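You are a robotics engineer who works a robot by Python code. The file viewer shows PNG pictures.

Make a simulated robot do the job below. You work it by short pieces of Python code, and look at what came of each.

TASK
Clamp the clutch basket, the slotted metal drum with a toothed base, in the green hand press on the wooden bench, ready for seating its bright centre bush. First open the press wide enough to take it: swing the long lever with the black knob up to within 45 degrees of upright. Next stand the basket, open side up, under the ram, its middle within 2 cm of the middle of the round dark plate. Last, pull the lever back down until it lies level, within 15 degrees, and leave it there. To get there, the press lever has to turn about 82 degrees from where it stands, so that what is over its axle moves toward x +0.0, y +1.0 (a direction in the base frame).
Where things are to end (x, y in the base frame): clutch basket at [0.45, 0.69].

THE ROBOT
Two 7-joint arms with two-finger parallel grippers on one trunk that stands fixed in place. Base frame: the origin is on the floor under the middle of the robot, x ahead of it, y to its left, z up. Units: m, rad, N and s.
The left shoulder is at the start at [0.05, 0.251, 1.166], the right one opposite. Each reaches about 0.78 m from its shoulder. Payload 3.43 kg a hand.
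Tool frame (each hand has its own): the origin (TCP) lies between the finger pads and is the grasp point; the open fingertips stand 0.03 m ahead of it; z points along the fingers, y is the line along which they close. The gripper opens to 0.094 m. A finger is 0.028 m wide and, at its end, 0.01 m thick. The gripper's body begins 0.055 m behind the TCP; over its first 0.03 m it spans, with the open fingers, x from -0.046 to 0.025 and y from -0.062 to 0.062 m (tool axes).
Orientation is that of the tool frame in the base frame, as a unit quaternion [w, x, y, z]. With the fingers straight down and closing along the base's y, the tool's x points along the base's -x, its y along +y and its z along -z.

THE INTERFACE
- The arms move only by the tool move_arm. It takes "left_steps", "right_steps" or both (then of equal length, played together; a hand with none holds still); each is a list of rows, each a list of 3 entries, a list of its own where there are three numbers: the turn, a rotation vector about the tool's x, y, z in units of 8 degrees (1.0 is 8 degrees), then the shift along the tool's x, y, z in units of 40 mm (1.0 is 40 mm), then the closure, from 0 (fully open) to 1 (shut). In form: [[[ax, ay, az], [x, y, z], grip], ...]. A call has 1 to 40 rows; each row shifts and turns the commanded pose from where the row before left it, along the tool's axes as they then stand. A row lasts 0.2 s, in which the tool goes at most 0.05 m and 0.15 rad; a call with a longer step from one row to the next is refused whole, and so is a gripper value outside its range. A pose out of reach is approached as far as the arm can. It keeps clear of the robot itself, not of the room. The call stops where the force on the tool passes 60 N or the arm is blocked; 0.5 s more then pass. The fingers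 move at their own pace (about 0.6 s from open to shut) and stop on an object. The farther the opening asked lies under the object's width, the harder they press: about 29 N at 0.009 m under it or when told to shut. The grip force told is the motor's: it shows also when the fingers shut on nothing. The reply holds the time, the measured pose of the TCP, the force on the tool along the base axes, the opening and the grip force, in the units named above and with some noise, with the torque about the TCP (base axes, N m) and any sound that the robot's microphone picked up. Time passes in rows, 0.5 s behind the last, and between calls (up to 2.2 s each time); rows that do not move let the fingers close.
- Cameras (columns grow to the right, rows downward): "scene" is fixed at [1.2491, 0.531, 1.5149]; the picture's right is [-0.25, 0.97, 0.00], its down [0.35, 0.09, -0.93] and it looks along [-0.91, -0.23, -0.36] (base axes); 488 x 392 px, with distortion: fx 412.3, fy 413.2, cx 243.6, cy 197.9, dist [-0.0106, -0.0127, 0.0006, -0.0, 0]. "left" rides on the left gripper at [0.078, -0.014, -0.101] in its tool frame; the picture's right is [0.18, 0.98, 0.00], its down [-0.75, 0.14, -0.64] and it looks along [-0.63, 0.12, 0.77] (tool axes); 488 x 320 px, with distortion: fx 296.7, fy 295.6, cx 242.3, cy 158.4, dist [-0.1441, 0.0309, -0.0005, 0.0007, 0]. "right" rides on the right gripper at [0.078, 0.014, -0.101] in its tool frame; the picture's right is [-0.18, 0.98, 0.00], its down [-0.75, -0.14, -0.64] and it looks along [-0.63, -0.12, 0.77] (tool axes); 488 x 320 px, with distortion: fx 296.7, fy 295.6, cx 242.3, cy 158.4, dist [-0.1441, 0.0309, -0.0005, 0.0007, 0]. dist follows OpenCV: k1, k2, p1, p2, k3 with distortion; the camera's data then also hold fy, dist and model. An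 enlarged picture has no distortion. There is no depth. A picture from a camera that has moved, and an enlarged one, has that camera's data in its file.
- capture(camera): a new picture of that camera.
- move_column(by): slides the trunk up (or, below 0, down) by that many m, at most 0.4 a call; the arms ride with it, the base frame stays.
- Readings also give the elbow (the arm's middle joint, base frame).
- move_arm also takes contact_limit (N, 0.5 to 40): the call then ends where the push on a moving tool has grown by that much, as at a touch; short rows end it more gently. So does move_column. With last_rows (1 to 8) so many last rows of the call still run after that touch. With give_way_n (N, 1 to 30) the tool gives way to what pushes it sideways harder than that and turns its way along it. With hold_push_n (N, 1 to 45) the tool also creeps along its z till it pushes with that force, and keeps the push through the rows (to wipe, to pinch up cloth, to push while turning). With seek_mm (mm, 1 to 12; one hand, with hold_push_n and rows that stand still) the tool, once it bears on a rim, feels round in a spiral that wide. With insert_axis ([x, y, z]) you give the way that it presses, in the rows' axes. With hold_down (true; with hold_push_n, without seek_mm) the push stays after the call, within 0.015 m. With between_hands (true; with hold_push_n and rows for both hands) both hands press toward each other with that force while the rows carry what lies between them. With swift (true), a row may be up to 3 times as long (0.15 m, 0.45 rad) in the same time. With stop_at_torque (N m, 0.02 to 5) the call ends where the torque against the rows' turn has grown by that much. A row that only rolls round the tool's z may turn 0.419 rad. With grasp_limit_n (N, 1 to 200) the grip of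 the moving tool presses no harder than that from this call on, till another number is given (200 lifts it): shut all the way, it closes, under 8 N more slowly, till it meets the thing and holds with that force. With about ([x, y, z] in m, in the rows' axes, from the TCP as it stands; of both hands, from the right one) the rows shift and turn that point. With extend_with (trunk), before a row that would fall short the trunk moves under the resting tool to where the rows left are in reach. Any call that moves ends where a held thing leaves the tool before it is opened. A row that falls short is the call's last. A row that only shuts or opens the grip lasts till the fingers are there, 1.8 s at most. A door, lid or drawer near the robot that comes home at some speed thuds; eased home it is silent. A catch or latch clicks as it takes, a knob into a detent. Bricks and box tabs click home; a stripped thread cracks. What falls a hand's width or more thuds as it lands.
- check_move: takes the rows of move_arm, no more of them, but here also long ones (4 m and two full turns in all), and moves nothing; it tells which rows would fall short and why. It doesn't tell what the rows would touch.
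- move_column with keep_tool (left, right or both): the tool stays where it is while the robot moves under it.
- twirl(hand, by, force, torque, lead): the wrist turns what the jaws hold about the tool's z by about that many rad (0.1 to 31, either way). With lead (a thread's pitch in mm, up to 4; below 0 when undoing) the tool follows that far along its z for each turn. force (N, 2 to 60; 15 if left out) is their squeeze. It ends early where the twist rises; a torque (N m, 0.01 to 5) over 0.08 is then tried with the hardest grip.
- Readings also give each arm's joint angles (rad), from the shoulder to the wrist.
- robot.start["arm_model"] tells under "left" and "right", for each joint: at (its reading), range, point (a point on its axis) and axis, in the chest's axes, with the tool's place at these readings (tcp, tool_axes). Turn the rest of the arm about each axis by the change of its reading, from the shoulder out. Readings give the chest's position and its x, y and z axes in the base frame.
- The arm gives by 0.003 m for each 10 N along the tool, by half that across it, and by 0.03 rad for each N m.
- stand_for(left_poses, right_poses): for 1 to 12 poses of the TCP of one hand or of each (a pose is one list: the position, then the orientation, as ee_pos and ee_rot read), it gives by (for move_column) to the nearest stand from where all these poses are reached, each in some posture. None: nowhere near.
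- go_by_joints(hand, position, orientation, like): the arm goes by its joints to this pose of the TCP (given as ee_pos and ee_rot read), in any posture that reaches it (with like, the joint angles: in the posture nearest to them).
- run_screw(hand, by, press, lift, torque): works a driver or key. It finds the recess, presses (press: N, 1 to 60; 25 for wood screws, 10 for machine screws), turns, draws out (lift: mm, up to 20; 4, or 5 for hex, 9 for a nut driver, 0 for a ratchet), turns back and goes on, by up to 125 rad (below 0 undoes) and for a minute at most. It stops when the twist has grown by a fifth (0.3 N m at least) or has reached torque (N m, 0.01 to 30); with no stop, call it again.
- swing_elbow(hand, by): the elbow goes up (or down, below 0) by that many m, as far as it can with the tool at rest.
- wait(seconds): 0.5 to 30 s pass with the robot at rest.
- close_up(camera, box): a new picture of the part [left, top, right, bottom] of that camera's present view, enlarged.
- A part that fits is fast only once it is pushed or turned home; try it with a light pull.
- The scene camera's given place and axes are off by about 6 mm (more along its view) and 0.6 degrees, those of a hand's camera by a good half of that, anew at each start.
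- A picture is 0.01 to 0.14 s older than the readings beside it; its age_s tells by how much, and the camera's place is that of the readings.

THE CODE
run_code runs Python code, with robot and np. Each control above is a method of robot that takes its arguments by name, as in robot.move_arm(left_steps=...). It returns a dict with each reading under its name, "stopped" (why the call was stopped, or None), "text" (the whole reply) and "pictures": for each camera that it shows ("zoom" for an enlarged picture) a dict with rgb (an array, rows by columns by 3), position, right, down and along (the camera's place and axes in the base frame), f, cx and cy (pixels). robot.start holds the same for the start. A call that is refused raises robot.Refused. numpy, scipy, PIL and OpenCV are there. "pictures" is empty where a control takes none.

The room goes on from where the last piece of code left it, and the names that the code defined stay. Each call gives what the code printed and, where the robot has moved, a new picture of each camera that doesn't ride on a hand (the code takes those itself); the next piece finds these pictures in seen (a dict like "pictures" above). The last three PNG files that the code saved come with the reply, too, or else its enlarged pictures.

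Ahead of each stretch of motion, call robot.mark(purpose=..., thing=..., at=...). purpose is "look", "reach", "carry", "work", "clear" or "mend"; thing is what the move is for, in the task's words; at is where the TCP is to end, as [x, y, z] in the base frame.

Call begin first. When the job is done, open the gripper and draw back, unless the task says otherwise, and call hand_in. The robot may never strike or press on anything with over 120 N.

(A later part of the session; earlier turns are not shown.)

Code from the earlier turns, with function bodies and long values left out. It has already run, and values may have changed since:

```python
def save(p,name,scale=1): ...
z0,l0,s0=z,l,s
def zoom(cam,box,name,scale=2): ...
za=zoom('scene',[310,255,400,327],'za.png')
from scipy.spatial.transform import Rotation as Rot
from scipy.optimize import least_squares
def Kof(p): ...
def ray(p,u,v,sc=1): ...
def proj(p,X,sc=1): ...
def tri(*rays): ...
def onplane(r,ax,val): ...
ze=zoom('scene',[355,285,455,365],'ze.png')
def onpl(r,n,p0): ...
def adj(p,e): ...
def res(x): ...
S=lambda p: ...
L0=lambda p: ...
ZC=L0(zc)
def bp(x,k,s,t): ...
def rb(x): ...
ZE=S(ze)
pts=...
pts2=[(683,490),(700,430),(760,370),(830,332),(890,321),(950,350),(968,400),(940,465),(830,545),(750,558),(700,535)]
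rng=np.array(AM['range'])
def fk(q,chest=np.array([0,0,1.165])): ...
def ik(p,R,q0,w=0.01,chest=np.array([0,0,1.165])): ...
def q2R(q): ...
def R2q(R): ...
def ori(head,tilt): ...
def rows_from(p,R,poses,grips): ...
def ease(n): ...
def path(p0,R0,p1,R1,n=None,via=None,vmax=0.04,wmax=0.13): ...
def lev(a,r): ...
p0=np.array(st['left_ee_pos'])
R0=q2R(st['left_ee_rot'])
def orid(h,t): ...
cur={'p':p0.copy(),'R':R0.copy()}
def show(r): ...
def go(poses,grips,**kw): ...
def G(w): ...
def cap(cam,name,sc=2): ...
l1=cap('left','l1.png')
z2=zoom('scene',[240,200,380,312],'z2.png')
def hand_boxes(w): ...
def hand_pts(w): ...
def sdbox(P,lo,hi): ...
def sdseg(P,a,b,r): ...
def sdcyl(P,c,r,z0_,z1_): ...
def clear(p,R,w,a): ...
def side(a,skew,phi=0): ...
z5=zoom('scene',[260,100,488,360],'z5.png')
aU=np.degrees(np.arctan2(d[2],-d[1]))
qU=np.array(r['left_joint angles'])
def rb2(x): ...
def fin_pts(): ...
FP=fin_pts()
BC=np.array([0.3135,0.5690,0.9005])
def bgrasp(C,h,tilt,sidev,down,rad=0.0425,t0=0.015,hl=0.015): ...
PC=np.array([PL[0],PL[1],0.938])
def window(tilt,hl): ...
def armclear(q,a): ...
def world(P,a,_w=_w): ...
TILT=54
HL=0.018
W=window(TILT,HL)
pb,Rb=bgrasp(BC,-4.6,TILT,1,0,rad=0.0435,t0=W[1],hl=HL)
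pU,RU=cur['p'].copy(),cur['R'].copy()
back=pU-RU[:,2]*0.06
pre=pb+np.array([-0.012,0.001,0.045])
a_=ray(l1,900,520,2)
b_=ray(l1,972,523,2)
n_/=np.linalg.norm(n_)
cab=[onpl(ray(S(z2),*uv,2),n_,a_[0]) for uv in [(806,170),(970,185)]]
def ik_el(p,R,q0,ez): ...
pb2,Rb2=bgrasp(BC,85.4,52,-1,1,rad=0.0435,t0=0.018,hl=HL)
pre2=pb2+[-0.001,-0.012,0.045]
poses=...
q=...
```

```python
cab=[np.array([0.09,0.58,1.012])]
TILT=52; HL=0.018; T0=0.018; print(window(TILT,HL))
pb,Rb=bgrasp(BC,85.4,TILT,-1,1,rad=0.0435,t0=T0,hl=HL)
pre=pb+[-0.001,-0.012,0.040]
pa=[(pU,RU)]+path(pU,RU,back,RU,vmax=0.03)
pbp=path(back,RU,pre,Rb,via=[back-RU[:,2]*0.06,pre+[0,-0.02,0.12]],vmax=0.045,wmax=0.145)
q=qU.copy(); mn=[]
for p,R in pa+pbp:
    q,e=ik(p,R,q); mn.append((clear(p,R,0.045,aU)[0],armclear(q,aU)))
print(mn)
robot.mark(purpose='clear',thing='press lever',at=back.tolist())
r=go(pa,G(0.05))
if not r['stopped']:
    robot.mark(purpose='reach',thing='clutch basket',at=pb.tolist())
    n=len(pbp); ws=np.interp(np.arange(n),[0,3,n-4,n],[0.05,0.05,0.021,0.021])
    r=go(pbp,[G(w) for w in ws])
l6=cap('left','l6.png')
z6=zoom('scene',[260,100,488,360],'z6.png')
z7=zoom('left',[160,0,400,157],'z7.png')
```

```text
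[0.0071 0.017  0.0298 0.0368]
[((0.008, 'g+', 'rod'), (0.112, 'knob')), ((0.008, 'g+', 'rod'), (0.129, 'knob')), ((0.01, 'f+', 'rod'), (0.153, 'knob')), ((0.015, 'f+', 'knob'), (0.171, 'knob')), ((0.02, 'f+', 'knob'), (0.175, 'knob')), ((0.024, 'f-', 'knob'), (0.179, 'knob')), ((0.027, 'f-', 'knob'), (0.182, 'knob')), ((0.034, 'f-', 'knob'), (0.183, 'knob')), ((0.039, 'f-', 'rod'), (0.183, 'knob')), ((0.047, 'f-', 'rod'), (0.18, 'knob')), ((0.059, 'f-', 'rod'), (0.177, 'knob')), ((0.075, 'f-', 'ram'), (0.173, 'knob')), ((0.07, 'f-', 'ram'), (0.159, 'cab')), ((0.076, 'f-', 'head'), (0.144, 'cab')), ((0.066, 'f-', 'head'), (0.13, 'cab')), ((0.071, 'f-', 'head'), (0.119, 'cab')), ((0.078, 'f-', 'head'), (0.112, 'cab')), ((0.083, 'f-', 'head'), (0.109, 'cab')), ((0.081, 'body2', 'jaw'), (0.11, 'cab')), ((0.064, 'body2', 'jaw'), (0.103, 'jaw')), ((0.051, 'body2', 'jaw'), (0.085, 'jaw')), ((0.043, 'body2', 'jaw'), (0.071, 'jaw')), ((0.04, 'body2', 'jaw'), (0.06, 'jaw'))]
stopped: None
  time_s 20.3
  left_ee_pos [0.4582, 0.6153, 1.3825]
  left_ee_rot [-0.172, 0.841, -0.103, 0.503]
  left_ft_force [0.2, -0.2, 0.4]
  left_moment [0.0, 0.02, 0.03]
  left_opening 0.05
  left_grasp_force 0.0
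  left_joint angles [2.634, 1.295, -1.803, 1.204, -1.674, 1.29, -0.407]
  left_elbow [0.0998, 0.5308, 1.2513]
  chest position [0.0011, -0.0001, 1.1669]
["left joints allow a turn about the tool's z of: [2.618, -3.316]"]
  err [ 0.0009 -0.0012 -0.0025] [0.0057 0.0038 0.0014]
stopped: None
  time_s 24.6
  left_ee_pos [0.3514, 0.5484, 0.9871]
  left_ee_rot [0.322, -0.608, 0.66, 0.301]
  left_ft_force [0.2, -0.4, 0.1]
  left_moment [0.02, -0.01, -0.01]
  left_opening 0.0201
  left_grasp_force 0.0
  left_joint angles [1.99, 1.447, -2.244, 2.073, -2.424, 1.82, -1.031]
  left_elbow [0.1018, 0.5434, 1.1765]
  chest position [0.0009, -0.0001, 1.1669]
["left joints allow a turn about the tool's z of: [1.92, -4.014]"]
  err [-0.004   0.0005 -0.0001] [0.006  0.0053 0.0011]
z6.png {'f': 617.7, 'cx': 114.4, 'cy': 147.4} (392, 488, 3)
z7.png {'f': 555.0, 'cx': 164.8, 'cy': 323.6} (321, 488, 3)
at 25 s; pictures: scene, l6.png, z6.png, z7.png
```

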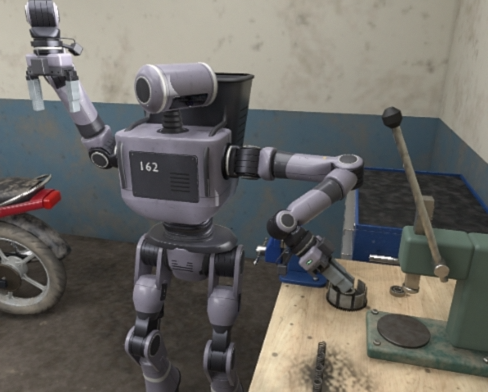

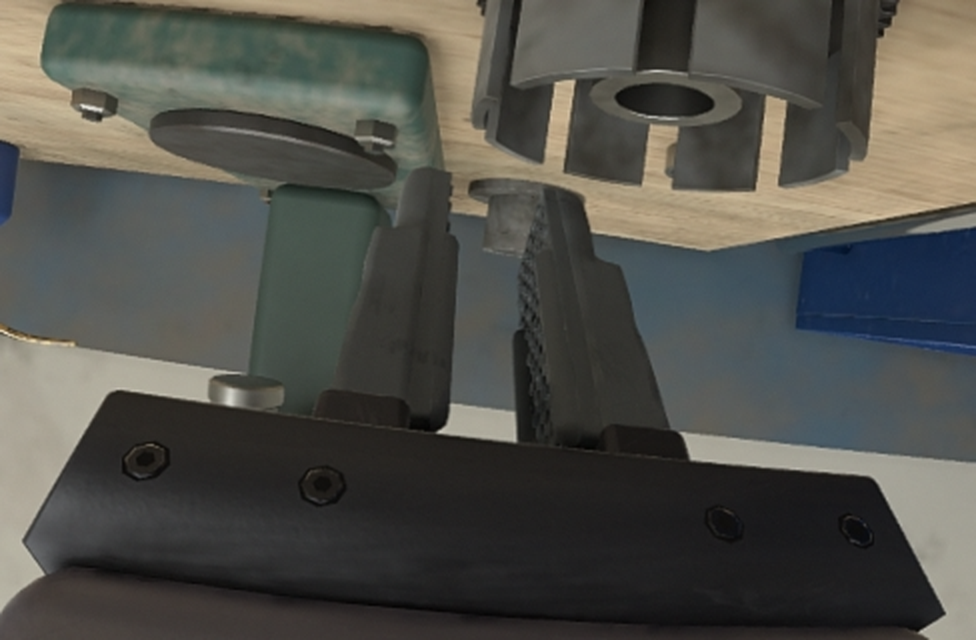

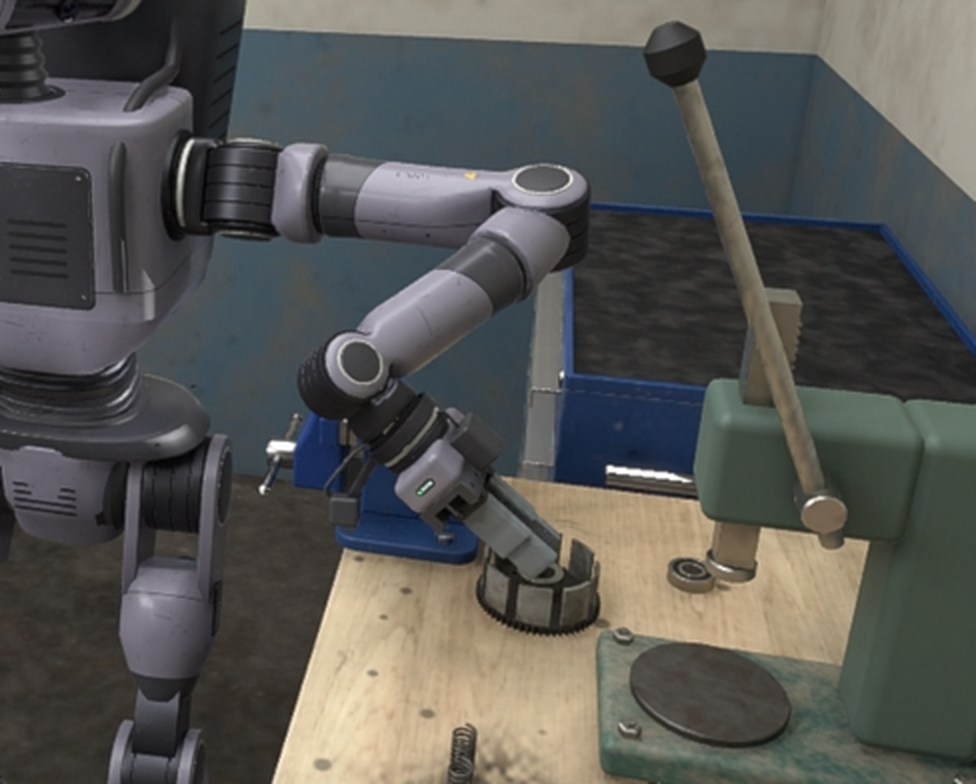

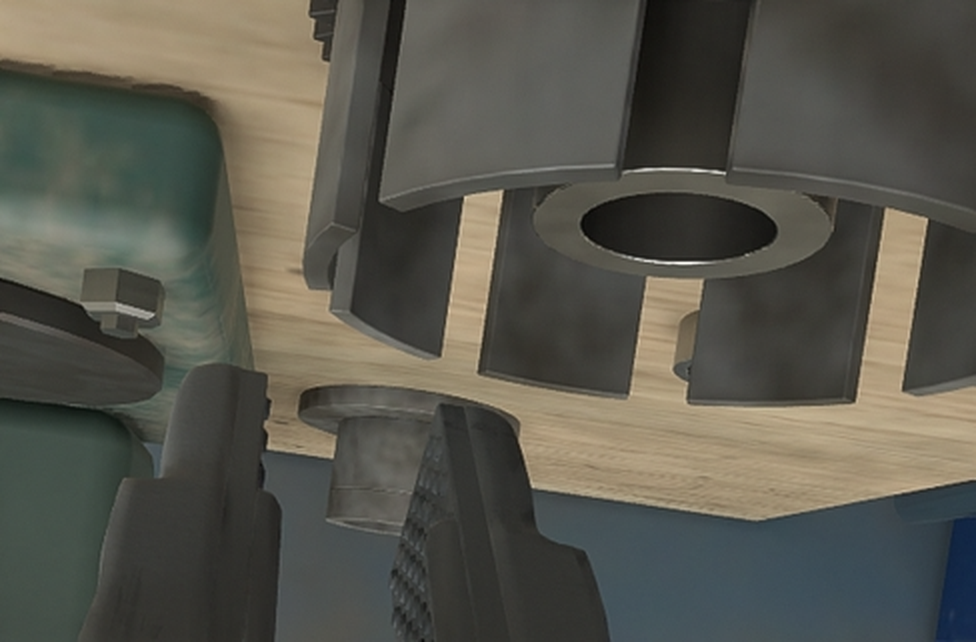

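```python
CAMR=np.stack([np.array(l0['right']),np.array(l0['down']),np.array(l0['along'])],1)
RC=R0.T@CAMR; TC=R0.T@(np.array(l0['position'])-p0); print(TC)
def tcp_of(p):
    R=np.stack([p['right'],p['down'],p['along']],1)@RC.T; R=Rot.from_matrix(R).as_matrix(); return np.array(p['position'])-R@TC,R
for p in (l6,z7): print(tcp_of(p)[0],tcp_of(p)[0]-pre,Rot.from_matrix(tcp_of(p)[1]@Rb.T).as_rotvec())
pt,Rt=tcp_of(z7)
for xx in (0.010,0.012,0.014): print(xx,proj(z7,[pt+Rt@np.array([xx,s*0.01005,0.03]) for s in(-1,1)],2).round(0).tolist())
obs7=[(-2,1,'t',727,172),(-1,-1,'t',618,165),(-1,1,'t',380,200),(0,-1,'t',331,222),(1,-1,'t',331,311),(1,1,'t',432,358),(2,-1,'t',478,374),(2,1,'t',629,397),(3,-1,'t',689,403),(3,1,'t',857,402)]
def r7(x):
    xx=np.array([x[0],x[1],0.0478,x[3],0.284,x[2],0]); return np.concatenate([proj(z7,bp(xx,k,s,t),2)[0]-[u,v] for k,s,t,u,v in obs7])
s7=least_squares(r7,[0.3135,0.569,0.942,-0.08]); print(s7.x,s7.fun.round(1))
ptsP=[(149,128),(165,117),(215,121),(300,139),(394,177),(350,190),(250,181),(175,156)]
print('bolts',tri(ray(l6,93,117,2),ray(S(ze),221,539,2)),tri(ray(z7,119,332,2),ray(S(za),706,592,2)))
print('foot',tri(ray(l6,246,379,2),ray(S(z5),731,570,2)))
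```

```text
[ 0.0786 -0.0131 -0.1015]
[0.3526 0.549  0.9859] [-0.0028  0.0011 -0.0013] [0.0023 0.0069 0.0028]
[0.3526 0.549  0.9859] [-0.0028  0.0011 -0.0013] [0.0023 0.0069 0.0028]
0.01 [[259.0, 397.0], [410.0, 423.0]]
0.012 [[261.0, 383.0], [413.0, 410.0]]
0.014 [[264.0, 369.0], [417.0, 396.0]]
[ 0.3125  0.5666  0.9415 -0.0793] [ 4.  -3.2 -5.   0.9  0.   0.9  2.3  2.   0.4 -0.6 -2.1  0.8  1.5 -1.1
 -1.1  1.1  0.7  0.1 -1.1 -0.3]
bolts (array([0.5049, 0.634 , 0.9383]), [0.0006, 0.0006]) (array([0.3955, 0.6339, 0.9388]), [0.0, 0.0])
foot (array([0.4514, 0.6911, 1.0381]), [0.0002, 0.0002])
at 25 s; pictures: none, as the robot has not moved
```

```python
hd=np.radians(85.4); dH=np.array([np.cos(hd),np.sin(hd),0]); dR=np.array([dH[1],-dH[0],0])
corr=0.0035*dR-0.003*dH
pb1=pb+corr
mid=pb1-0.008*dH+[0,0,0.029]
r=go(path(cur['p'],Rb,mid,Rb,n=2),G(0.021))
z8=zoom('left',[160,0,400,157],'z8.png')
z9=zoom('scene',[295,245,385,317],'z9.png')
pt,Rt=tcp_of(z8); print(pt)
print(proj(S(z9),[np.array(r['left_ee_pos'])+Rt@np.array([s*0.012,-0.02,0.03]) for s in(1,-1)],2))
```

```text
stopped: None
  time_s 25.2
  left_ee_pos [0.3561, 0.5507, 0.9751]
  left_ee_rot [0.322, -0.608, 0.66, 0.301]
  left_ft_force [1.1, 0.3, -0.5]
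  left_moment [-0.02, -0.03, 0.0]
  left_opening 0.0201
  left_grasp_force 0.2
  left_joint angles [1.958, 1.424, -2.255, 2.046, -2.428, 1.785, -1.005]
  left_elbow [0.1062, 0.5432, 1.1779]
  chest position [0.0011, -0.0001, 1.1669]
["left joints allow a turn about the tool's z of: [1.92, -4.014]"]
  err [-0.0029  0.0021 -0.0011] [0.006  0.0053 0.0011]
z8.png {'f': 555.0, 'cx': 164.8, 'cy': 323.6} (321, 488, 3)
z9.png {'f': 2228.5, 'cx': -278.0, 'cy': -253.0} (392, 488, 3)
[0.3581 0.5505 0.9758]
[[547.0869 573.5497]
 [624.0516 513.085 ]]
at 25 s; pictures: scene, z8.png, z9.png
```

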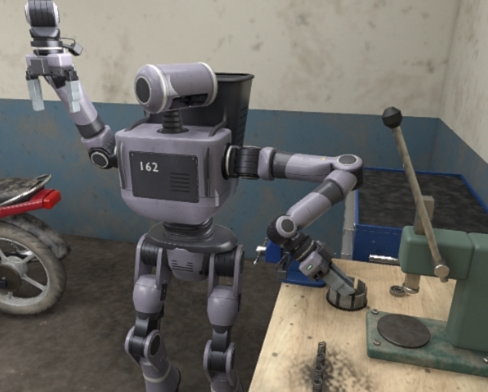

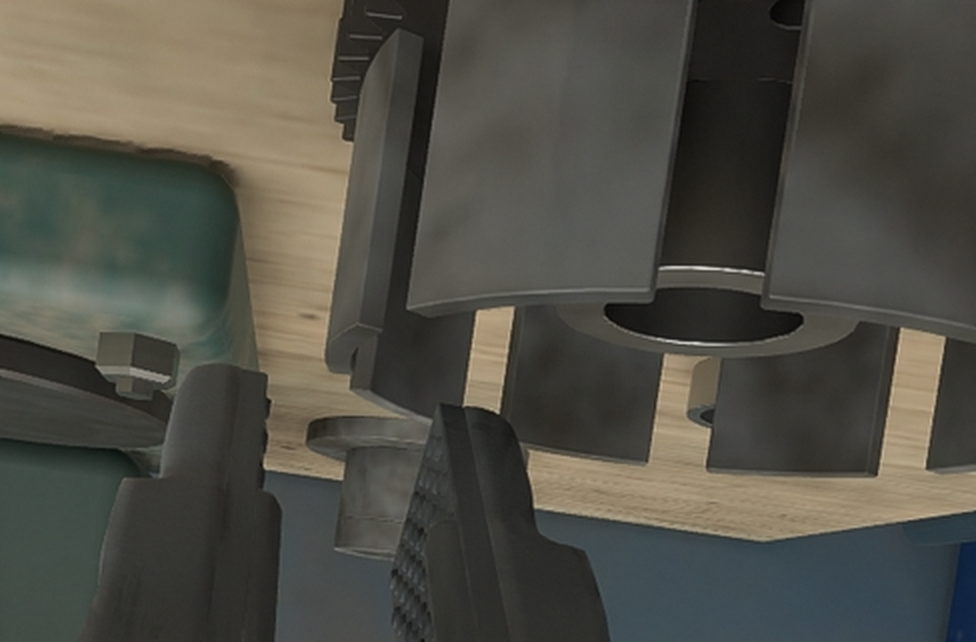

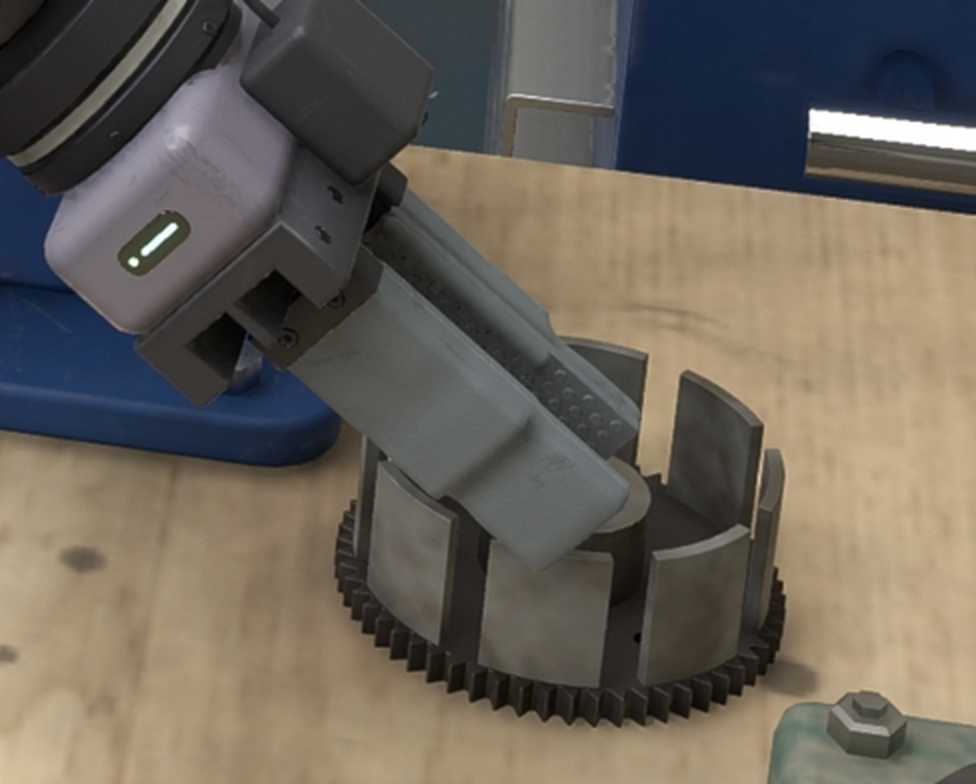

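```python
pb2=pb1+0.001*dH-0.0005*dR+[0,0,0.0005]
r=go(path(cur['p'],Rb,pb2,Rb,n=4),G(0.021),contact_limit=8)
l10=cap('left','l10.png')
z10=zoom('scene',[295,255,385,327],'z10.png')
```

```text
stopped: None
  time_s 26.9
  left_ee_pos [0.3568, 0.5593, 0.9493]
  left_ee_rot [0.322, -0.608, 0.661, 0.301]
  left_ft_force [0.5, 0.7, 0.5]
  left_moment [-0.01, 0.0, 0.0]
  left_opening 0.0201
  left_grasp_force 0.1
  left_joint angles [1.815, 1.421, -2.192, 2.0, -2.47, 1.721, -0.974]
  left_elbow [0.1089, 0.5457, 1.1706]
  chest position [0.001, -0.0002, 1.1657]
["left joints allow a turn about the tool's z of: [2.094, -4.014]"]
  err [-0.0024  0.0016  0.0016] [ 0.0054  0.0059 -0.0001]
z10.png {'f': 2226.4, 'cx': -277.7, 'cy': -306.6} (392, 488, 3)
at 27 s; pictures: scene, l10.png, z10.png
```

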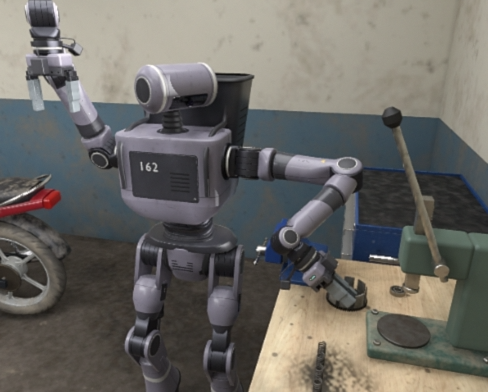

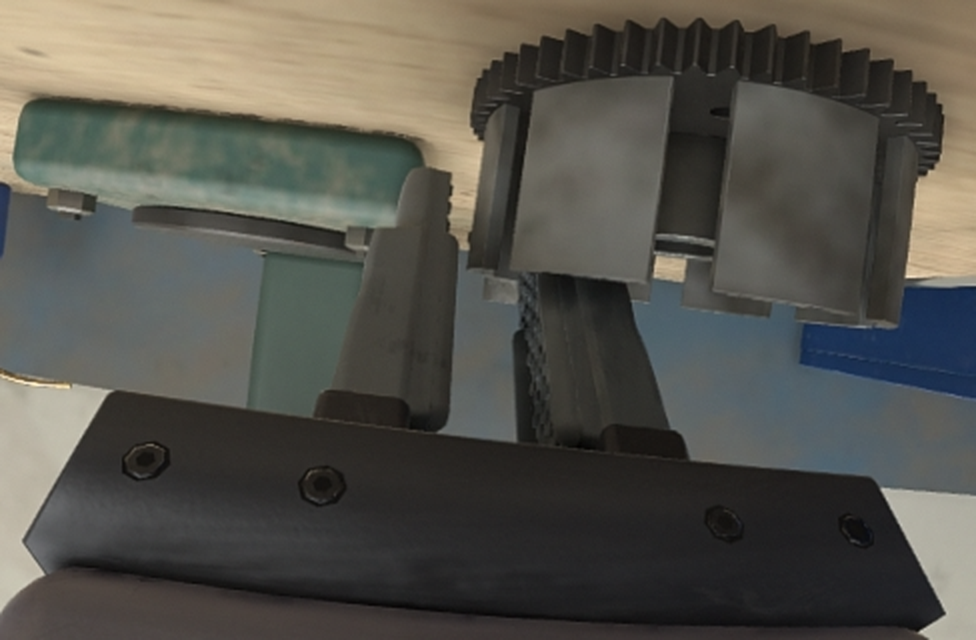

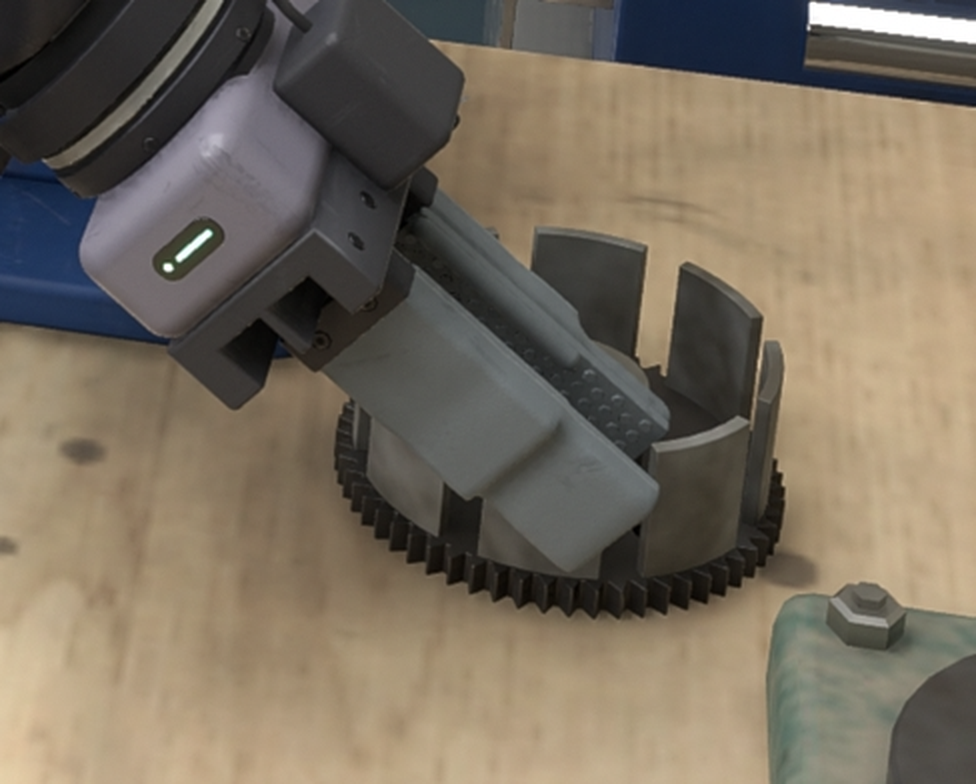

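```python
r=go([(cur['p'].copy(),Rb)]*2,1)
z11=zoom('scene',[295,255,385,327],'z11.png')
l11=cap('left','l11.png')
pgrip=cur['p'].copy()
if r['left_opening']>0.002:
    robot.mark(purpose='carry',thing='clutch basket',at=bgrasp(PC,72,TILT,-1,1,rad=0.043,t0=0.017,hl=HL)[0].tolist())
    r=go(path(cur['p'],Rb,cur['p']+[0,0,0.018],Rb,n=3),1)
    l12=cap('left','l12.png')
    z12=zoom('scene',[295,255,385,327],'z12.png')
```

```text
stopped: None
  time_s 27.8
  left_ee_pos [0.3569, 0.5592, 0.9494]
  left_ee_rot [0.32, -0.611, 0.66, 0.297]
  left_ft_force [-0.3, 0.7, 0.9]
  left_moment [-0.3, -0.09, 0.03]
  left_opening 0.01
  left_grasp_force 29.2
  left_joint angles [1.817, 1.426, -2.19, 2.002, -2.466, 1.716, -0.972]
  left_elbow [0.1085, 0.5422, 1.1672]
  chest position [0.001, -0.0001, 1.1657]
["left joints allow a turn about the tool's z of: [2.094, -4.014]"]
  err [-0.0023  0.0015  0.0017] [-0.0036  0.0013  0.0037]
z11.png {'f': 2226.4, 'cx': -277.7, 'cy': -306.6} (392, 488, 3)
stopped: None
  time_s 28.9
  left_ee_pos [0.3583, 0.5608, 0.9648]
  left_ee_rot [0.324, -0.61, 0.659, 0.299]
  left_ft_force [0.1, 0.1, -6.6]
  left_moment [-0.12, -0.27, -0.02]
  left_opening 0.0085
  left_grasp_force 29.2
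  left_joint angles [1.845, 1.442, -2.161, 2.014, -2.461, 1.751, -1.018]
  left_elbow [0.1071, 0.5425, 1.1718]
  chest position [0.0006, 0.0019, 1.166]
["left joints allow a turn about the tool's z of: [1.92, -4.014]"]
  err [-0.0009  0.0031 -0.0009] [ 0.0051 -0.0016  0.0025]
z12.png {'f': 2226.4, 'cx': -277.7, 'cy': -306.6} (392, 488, 3)
at 29 s; pictures: scene, l11.png, l12.png, z12.png
```

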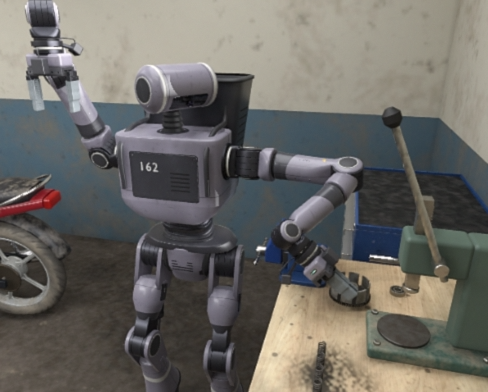

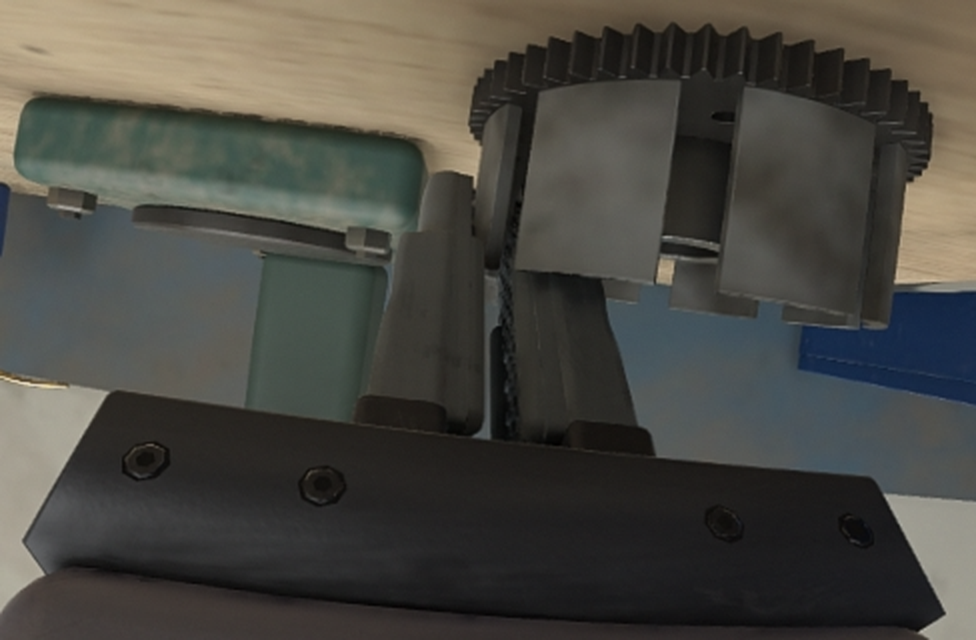

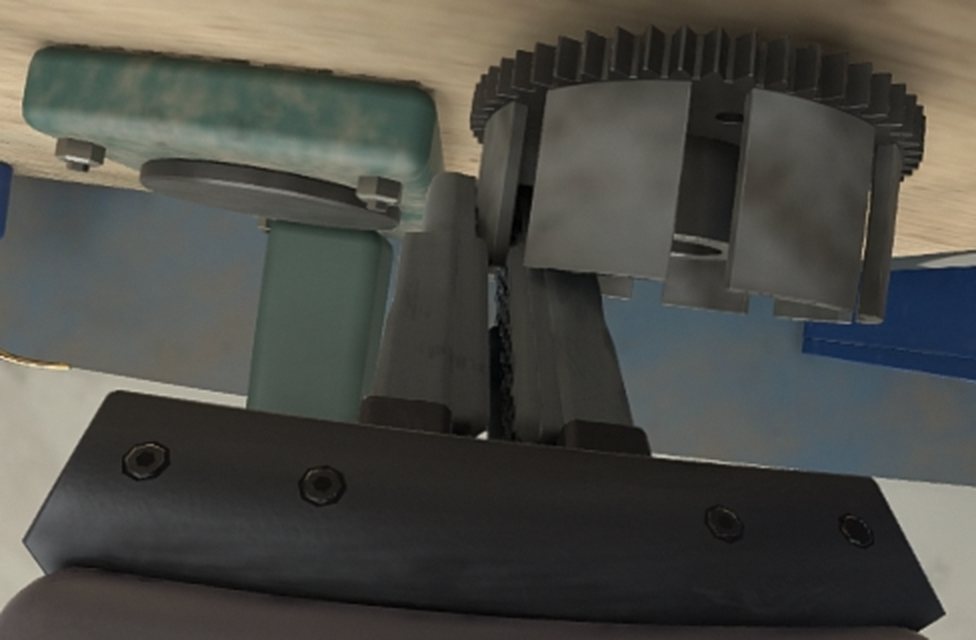

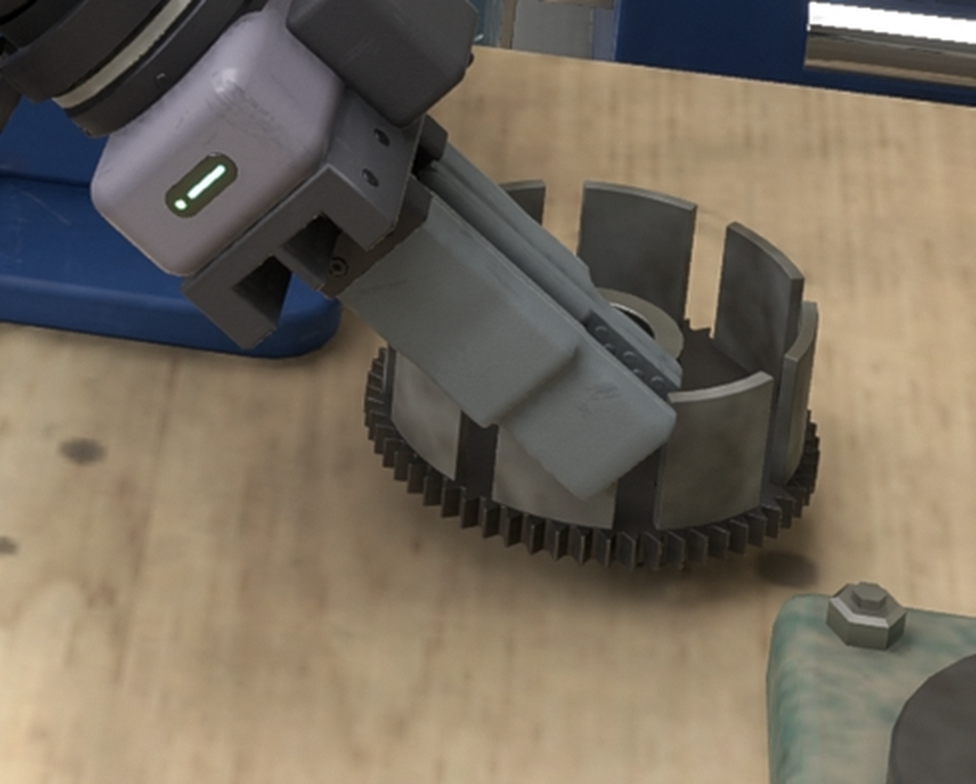

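```python
def bpt(x,k,s,t):
    a=k*np.pi/4+s*0.284
    loc=np.array([0.0478*np.cos(a),0.0478*np.sin(a),0.041 if t=='t' else 0.008])
    return x[:3]+Rot.from_rotvec([x[3],x[4],0]).apply(Rot.from_rotvec([0,0,x[5]]).apply(loc))
def fitb(O,x0):
    f=lambda x:np.concatenate([proj(p,bpt(x,k,s,t),2)[0]-[u,v] for p,k,s,t,u,v in O])
    s=least_squares(f,x0); print(s.x[:3],np.degrees(s.x[3:]).round(1),'rms',np.sqrt(np.mean(s.fun**2)).round(1)); return s.x
Z=S(z12)
Oa=[(Z,1,-1,'t',675,402),(Z,1,1,'t',773,377),(Z,1,-1,'b',662,529),(Z,1,1,'b',759,501),(Z,0,-1,'b',493,497),(Z,0,1,'b',612,528),(Z,-1,-1,'b',391,412),(Z,-1,1,'b',455,479),(Z,3,-1,'t',804,279),(Z,3,1,'t',735,221),(Z,4,-1,'t',697,204),(Z,4,1,'t',585,181),(Z,5,-1,'t',543,179)]
Z=l12
Ob=[(Z,-1,1,'t',524,262),(Z,-1,-1,'t',667,278),(Z,-1,1,'b',545,90),(Z,-1,-1,'b',691,81),(Z,-2,1,'t',737,287),(Z,-2,-1,'t',857,313),(Z,-2,1,'b',752,89),(Z,-2,-1,'b',873,128)]
x0=[0.314,0.573,0.913,0,0,-0.15]
fitb(Oa,x0);fitb(Ob,x0);xb=fitb(Oa+Ob,x0)
# plate rim, top edge, from the scene and the hand camera
def rp(c):
    out=[]
    for pic,P in((ZE,pts),(ZC,pts2)):
        for uv in P: out.append(np.linalg.norm(onplane(ray(pic,*uv,2),2,c[2])[:2]-c[:2])-c[3])
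    return out
print(least_squares(rp,[.45,.69,.937,.055]).x)
th=np.linspace(0,2*np.pi,200)
for zz in (0.938,):
    uv=proj(l12,np.stack([0.45+.055*np.cos(th),0.691+.055*np.sin(th),0*th+zz],1),2); print(uv[uv[:,0].argmin()],uv[uv[:,0].argmax()])
```

```text
[0.3147 0.5765 0.9158] [ -0.   -0.1 -10. ] rms 1.3
[0.3164 0.5729 0.9181] [  2.1  -0.2 -11.5] rms 1.8
[0.3138 0.5763 0.9152] [ -0.2  -0.3 -10. ] rms 3.2
[0.4491 0.6914 0.9366 0.0549]
[140.0715 182.1663] [398.828  225.9384]
at 29 s; pictures: none, as the robot has not moved
```

```python
Cb=np.array([0.3145,0.576,0.9157]); off=Rb.T@(Cb-cur['p'])
PC=np.array([0.4495,0.691,0.937])
Rp=orid(75,TILT)
Cabove=PC+[0,-0.001,0.011]
cp=path(Cb,Rb,Cabove,Rp,via=[Cb+[0,0,0.04],Cb+[0.01,0.005,0.045],Cabove+[-0.04,-0.05,0.002]],n=14)
poses=[(c-R@off,R) for c,R in cp]
ring=np.array([[r_*np.cos(t),r_*np.sin(t),h] for t in th[::4] for r_,h in((0.052,0),(0.03,0),(0.048,0.041))])
ok=True
for (p,R),(c,_) in zip(poses,cp):
    wb=sorted((round(float(d.min()),3),n) for n,d in world(ring+c,aU).items())[0]; cl=clear(p,R,0.009,aU)[0]
    print(c,wb,cl); ok&=wb[0]>0.008 and cl[0]>0.008
t=robot.check_move(left_steps=rows_from(cur['p'],cur['R'],poses,1))['text']; print(t,ok)
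if ok and t.startswith('every'):
    r=go(poses,1)
    l13=cap('left','l13.png')
    z13=zoom('scene',[340,255,460,351],'z13.png')
```

```text
[0.3146 0.5761 0.9222] (0.014, 'vbase') (0.042, 'f-', 'base')
[0.3153 0.5765 0.9296] (0.016, 'vbase') (0.047, 'body2', 'jaw')
[0.3172 0.5776 0.9368] (0.018, 'base') (0.048, 'body2', 'jaw')
[0.3211 0.5801 0.9432] (0.018, 'base') (0.052, 'body2', 'jaw')
[0.3276 0.5846 0.9482] (0.019, 'base') (0.053, 'f+', 'base')
[0.3374 0.5915 0.9515] (0.021, 'base') (0.051, 'f+', 'base')
[0.3504 0.601  0.9532] (0.023, 'base') (0.048, 'f+', 'base')
[0.3662 0.613  0.9535] (0.017, 'plate') (0.045, 'f+', 'base')
[0.3835 0.6268 0.9528] (0.015, 'plate') (0.041, 'f+', 'plate')
[0.4011 0.6416 0.9516] (0.014, 'plate') (0.034, 'f+', 'plate')
[0.4175 0.6563 0.9503] (0.012, 'plate') (0.033, 'f+', 'plate')
[0.4314 0.6699 0.9492] (0.011, 'plate') (0.027, 'g+', 'foot')
[0.4422 0.6813 0.9484] (0.01, 'plate') (0.022, 'box', 'head')
[0.4495 0.69   0.948 ] (0.01, 'plate') (0.017, 'box', 'head')
every row is in reach True
stopped: None
  time_s 32.8
  left_ee_pos [0.4893, 0.6685, 0.997]
  left_ee_rot [0.347, -0.548, 0.711, 0.27]
  left_ft_force [0.9, 0.4, -7.2]
  left_moment [-0.17, -0.26, -0.02]
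  left_opening 0.0085
  left_grasp_force 29.1
  left_joint angles [1.785, 1.213, -2.049, 1.328, -2.375, 1.286, -1.48]
  left_elbow [0.1685, 0.5232, 1.1785]
  chest position [0.0008, 0.0021, 1.166]
["left joints allow a turn about the tool's z of: [1.571, -4.538]"]
  err [-0.0009  0.0046 -0.001 ] [0.0041 0.0027 0.0061]
z13.png {'f': 1659.0, 'cx': -388.1, 'cy': -227.9} (392, 488, 3)
at 33 s; pictures: scene, l13.png, z13.png
```

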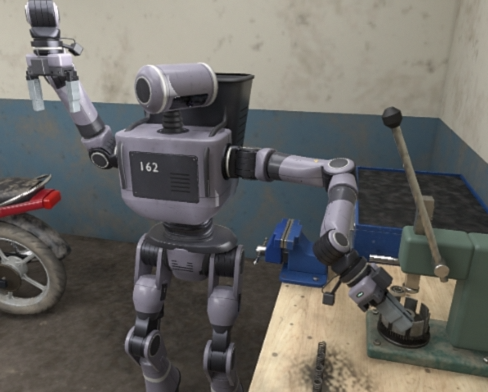

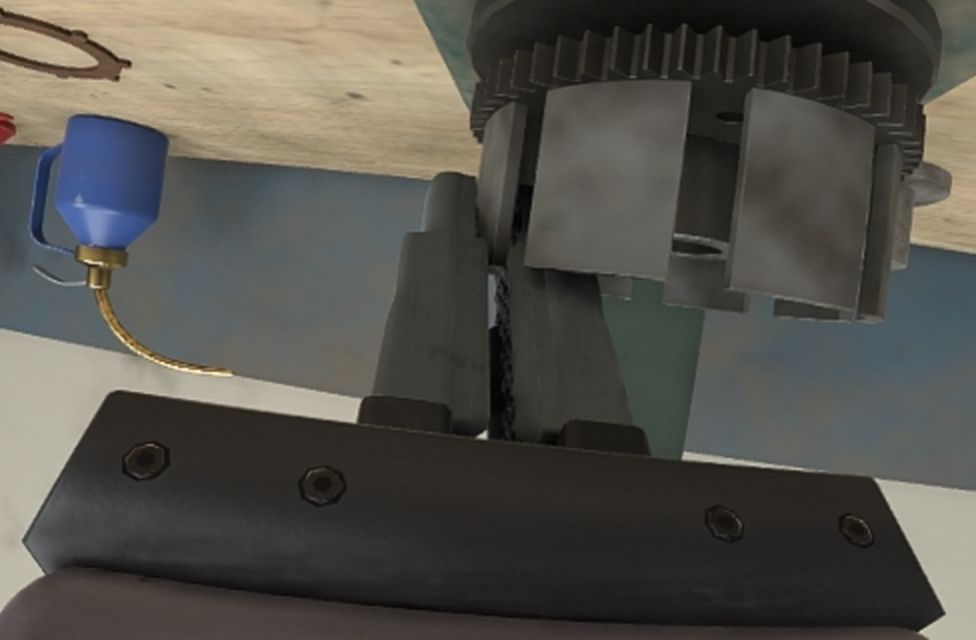

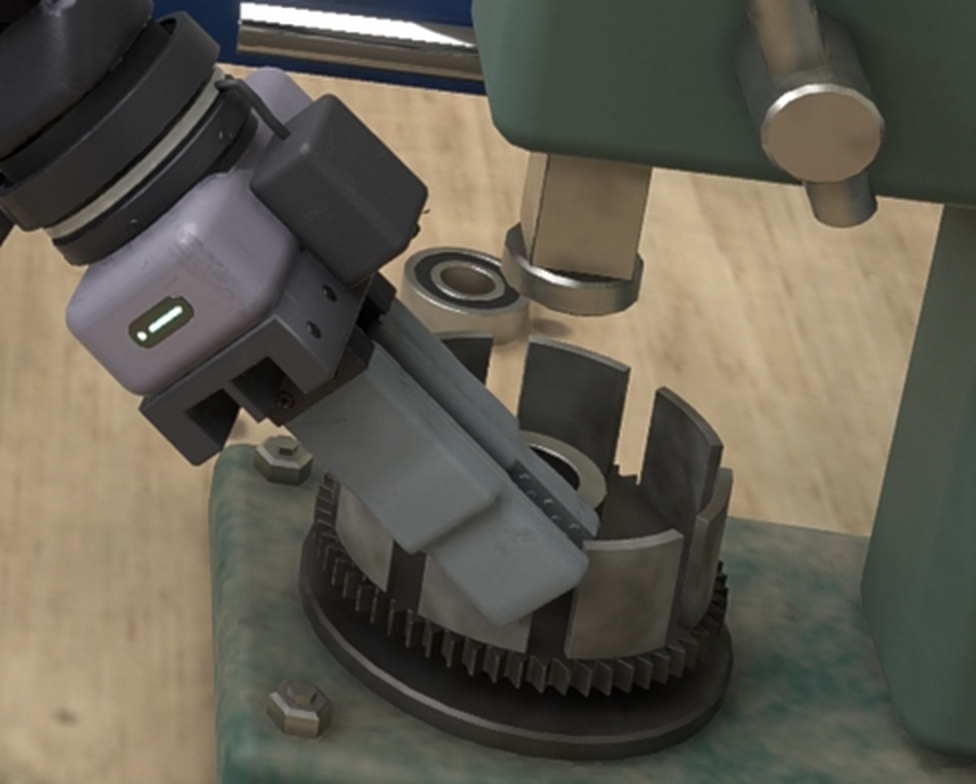

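```python
Z=S(z13)
xb=fitb([(Z,1,-1,'t',584,547),(Z,1,1,'t',683,536),(Z,1,-1,'b',568,659),(Z,1,1,'b',665,648),(Z,0,-1,'b',418,612),(Z,0,1,'b',524,653),(Z,-1,1,'b',386,590),(Z,3,-1,'t',723,443),(Z,3,1,'t',665,385),(Z,4,-1,'t',631,365),(Z,4,1,'t',529,335),(Z,5,-1,'t',493,331)],[.45,.69,.948,0,0,-.35])
dxy=np.clip(PC[:2]-xb[:2],-0.003,0.003)*[0,1]; print(dxy)
pp=cur['p'].copy()
poses=[(pp+np.r_[dxy*min(1,(i+1)/2),-dz],Rp) for i,dz in enumerate([0.004,0.0075,0.010,0.012,0.0135,0.015])]
r=go(poses,1,contact_limit=6)
z14=zoom('scene',[340,255,460,351],'z14.png')
l14=cap('left','l14.png')
```

```text
[0.4528 0.6892 0.9507] [  1.    0.  -20.8] rms 1.4
[-0.      0.0018]
stopped: stopped in row 6 (left hand): the force on the tool changed by as much as was asked; the commanded pose now lies on the row's line, as far along as the tool got
  time_s 34.6
  left_ee_pos [0.4894, 0.6677, 0.9876]
  left_ee_rot [0.347, -0.548, 0.711, 0.272]
  left_ft_force [-0.2, 1.0, -5.5]
  left_moment [-0.27, -0.21, -0.02]
  left_opening 0.0085
  left_grasp_force 28.9
  left_joint angles [1.785, 1.199, -2.089, 1.316, -2.367, 1.26, -1.452]
  left_elbow [0.1756, 0.5225, 1.1838]
  chest position [-0.0001, 0.0005, 1.1664]
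["left joints allow a turn about the tool's z of: [1.571, -4.538]", "stopped in row 6 (left hand): the force on the tool changed by as much as was asked; the commanded pose now lies on the row's line, as far along as the tool got"]
  err [-0.0008  0.002   0.0046] [0.007  0.0049 0.0075]
z14.png {'f': 1659.0, 'cx': -388.1, 'cy': -227.9} (392, 488, 3)
at 35 s; pictures: scene, z14.png, l14.png
```

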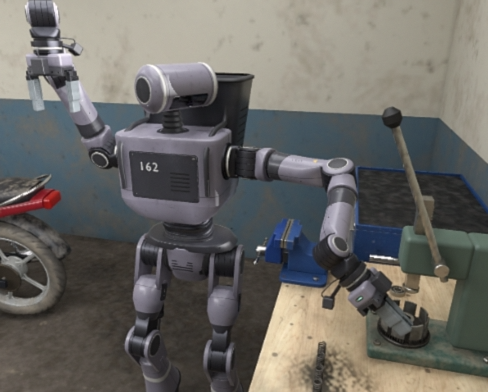

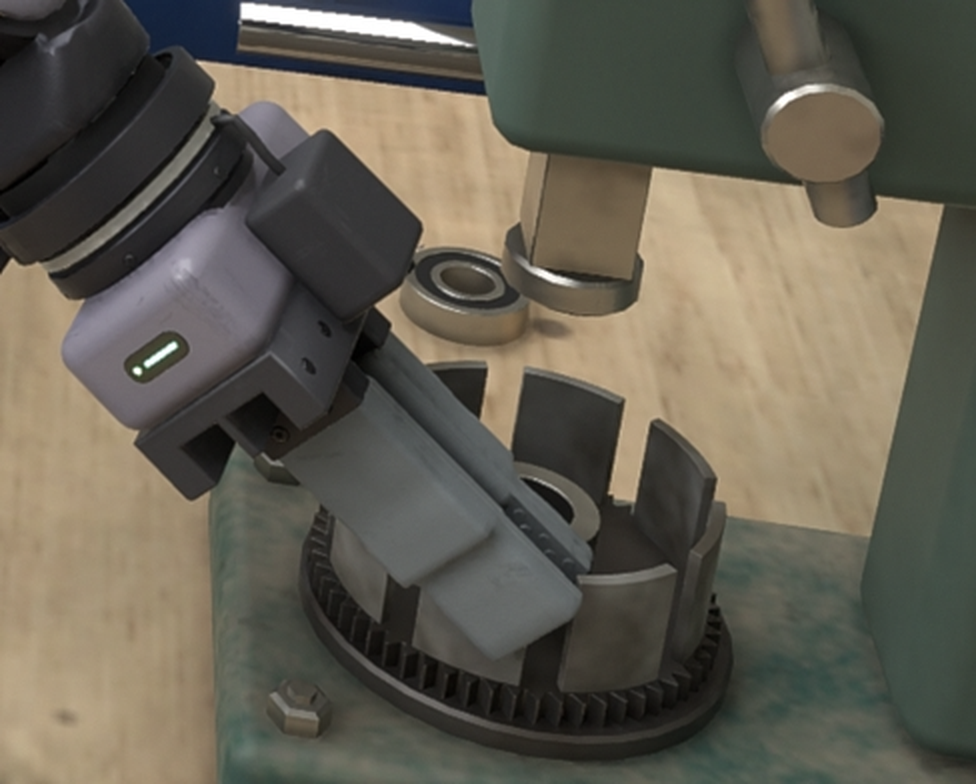

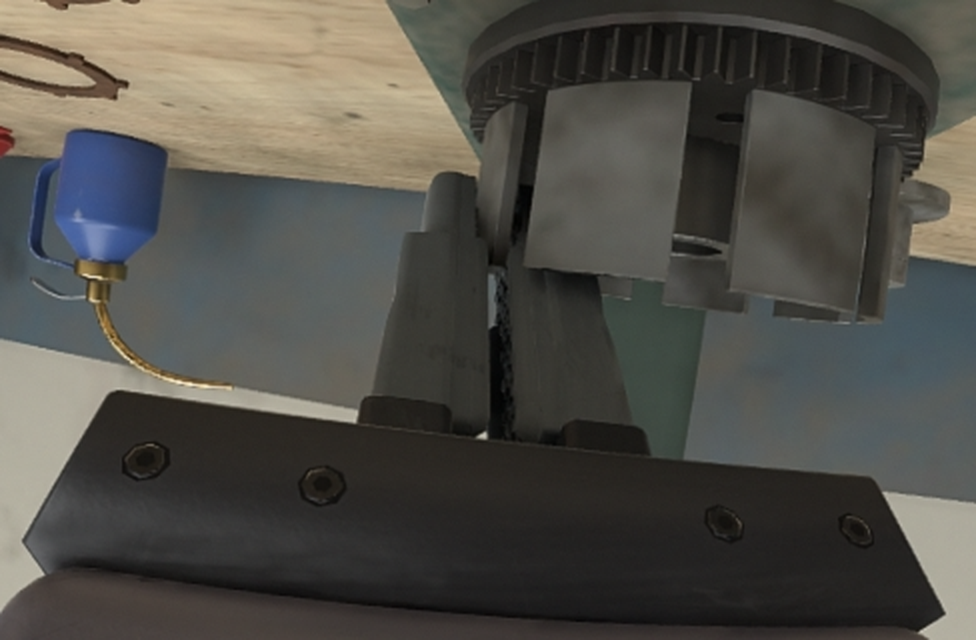

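```python
Rn=cur['R'].copy(); pd=cur['p']+[0,0,-0.002]
r=go([(pd,Rn)],1)
hd=np.radians(75); dH=np.array([np.cos(hd),np.sin(hd),0])
out=pd-0.044*dH+[0,0,0.046]
po=path(pd,Rn,out,Rn,n=5)
print([clear(p,R,0.018,aU)[0] for p,R in po])
robot.mark(purpose='clear',thing='clutch basket',at=out.tolist())
r=go([(pd,Rn)],G(0.018))
l15=cap('left','l15.png')
if np.linalg.norm(r['left_ft_force'])<2.5 and r['left_opening']>0.015:
    r=go(po,G(0.018))
z15=zoom('scene',[340,255,460,351],'z15.png')
l16=cap('left','l16.png')
```

```text
stopped: None
  time_s 35.1
  left_ee_pos [0.4893, 0.6674, 0.9876]
  left_ee_rot [0.345, -0.55, 0.711, 0.271]
  left_ft_force [0.7, 1.6, -0.5]
  left_moment [-0.3, -0.17, -0.02]
  left_opening 0.0085
  left_grasp_force 29.1
  left_joint angles [1.784, 1.199, -2.089, 1.316, -2.367, 1.258, -1.45]
  left_elbow [0.1703, 0.5225, 1.1828]
  chest position [-0.0003, 0.0001, 1.1666]
["left joints allow a turn about the tool's z of: [1.571, -4.538]"]
  err [-0.0001 -0.0003  0.002 ] [-0.005   0.0007  0.0032]
[(0.023, 'box', 'head'), (0.021, 'g+', 'foot'), (0.019, 'g+', 'foot'), (0.022, 'f+', 'foot'), (0.021, 'f+', 'foot')]
stopped: None
  time_s 37.4
  left_ee_pos [0.4901, 0.667, 0.9874]
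  left_ee_rot [0.345, -0.549, 0.712, 0.27]
  left_ft_force [-0.6, -0.4, 0.2]
  left_moment [0.02, -0.01, 0.01]
  left_opening 0.0173
  left_grasp_force 0.1
  left_joint angles [1.78, 1.194, -2.087, 1.309, -2.365, 1.257, -1.452]
  left_elbow [0.1769, 0.5239, 1.1834]
  chest position [-0.0004, 0.0, 1.1665]
["left joints allow a turn about the tool's z of: [1.571, -4.538]"]
  err [ 0.0007 -0.0007  0.0018] [-0.0063  0.0008  0.    ]
stopped: None
  time_s 38.8
  left_ee_pos [0.4764, 0.6232, 1.0333]
  left_ee_rot [0.347, -0.547, 0.712, 0.27]
  left_ft_force [-0.1, 0.8, -0.6]
  left_moment [-0.02, -0.03, 0.01]
  left_opening 0.0173
  left_grasp_force 0.1
  left_joint angles [1.892, 1.251, -2.039, 1.527, -2.381, 1.468, -1.457]
  left_elbow [0.1584, 0.5272, 1.1941]
  chest position [-0.0004, 0.0, 1.1665]
["left joints allow a turn about the tool's z of: [1.571, -4.538]"]
  err [-0.0016 -0.002   0.0017] [-0.0027 -0.001  -0.0039]
z15.png {'f': 1659.0, 'cx': -388.1, 'cy': -227.9} (392, 488, 3)
at 39 s; pictures: scene, l15.png, z15.png, l16.png
```

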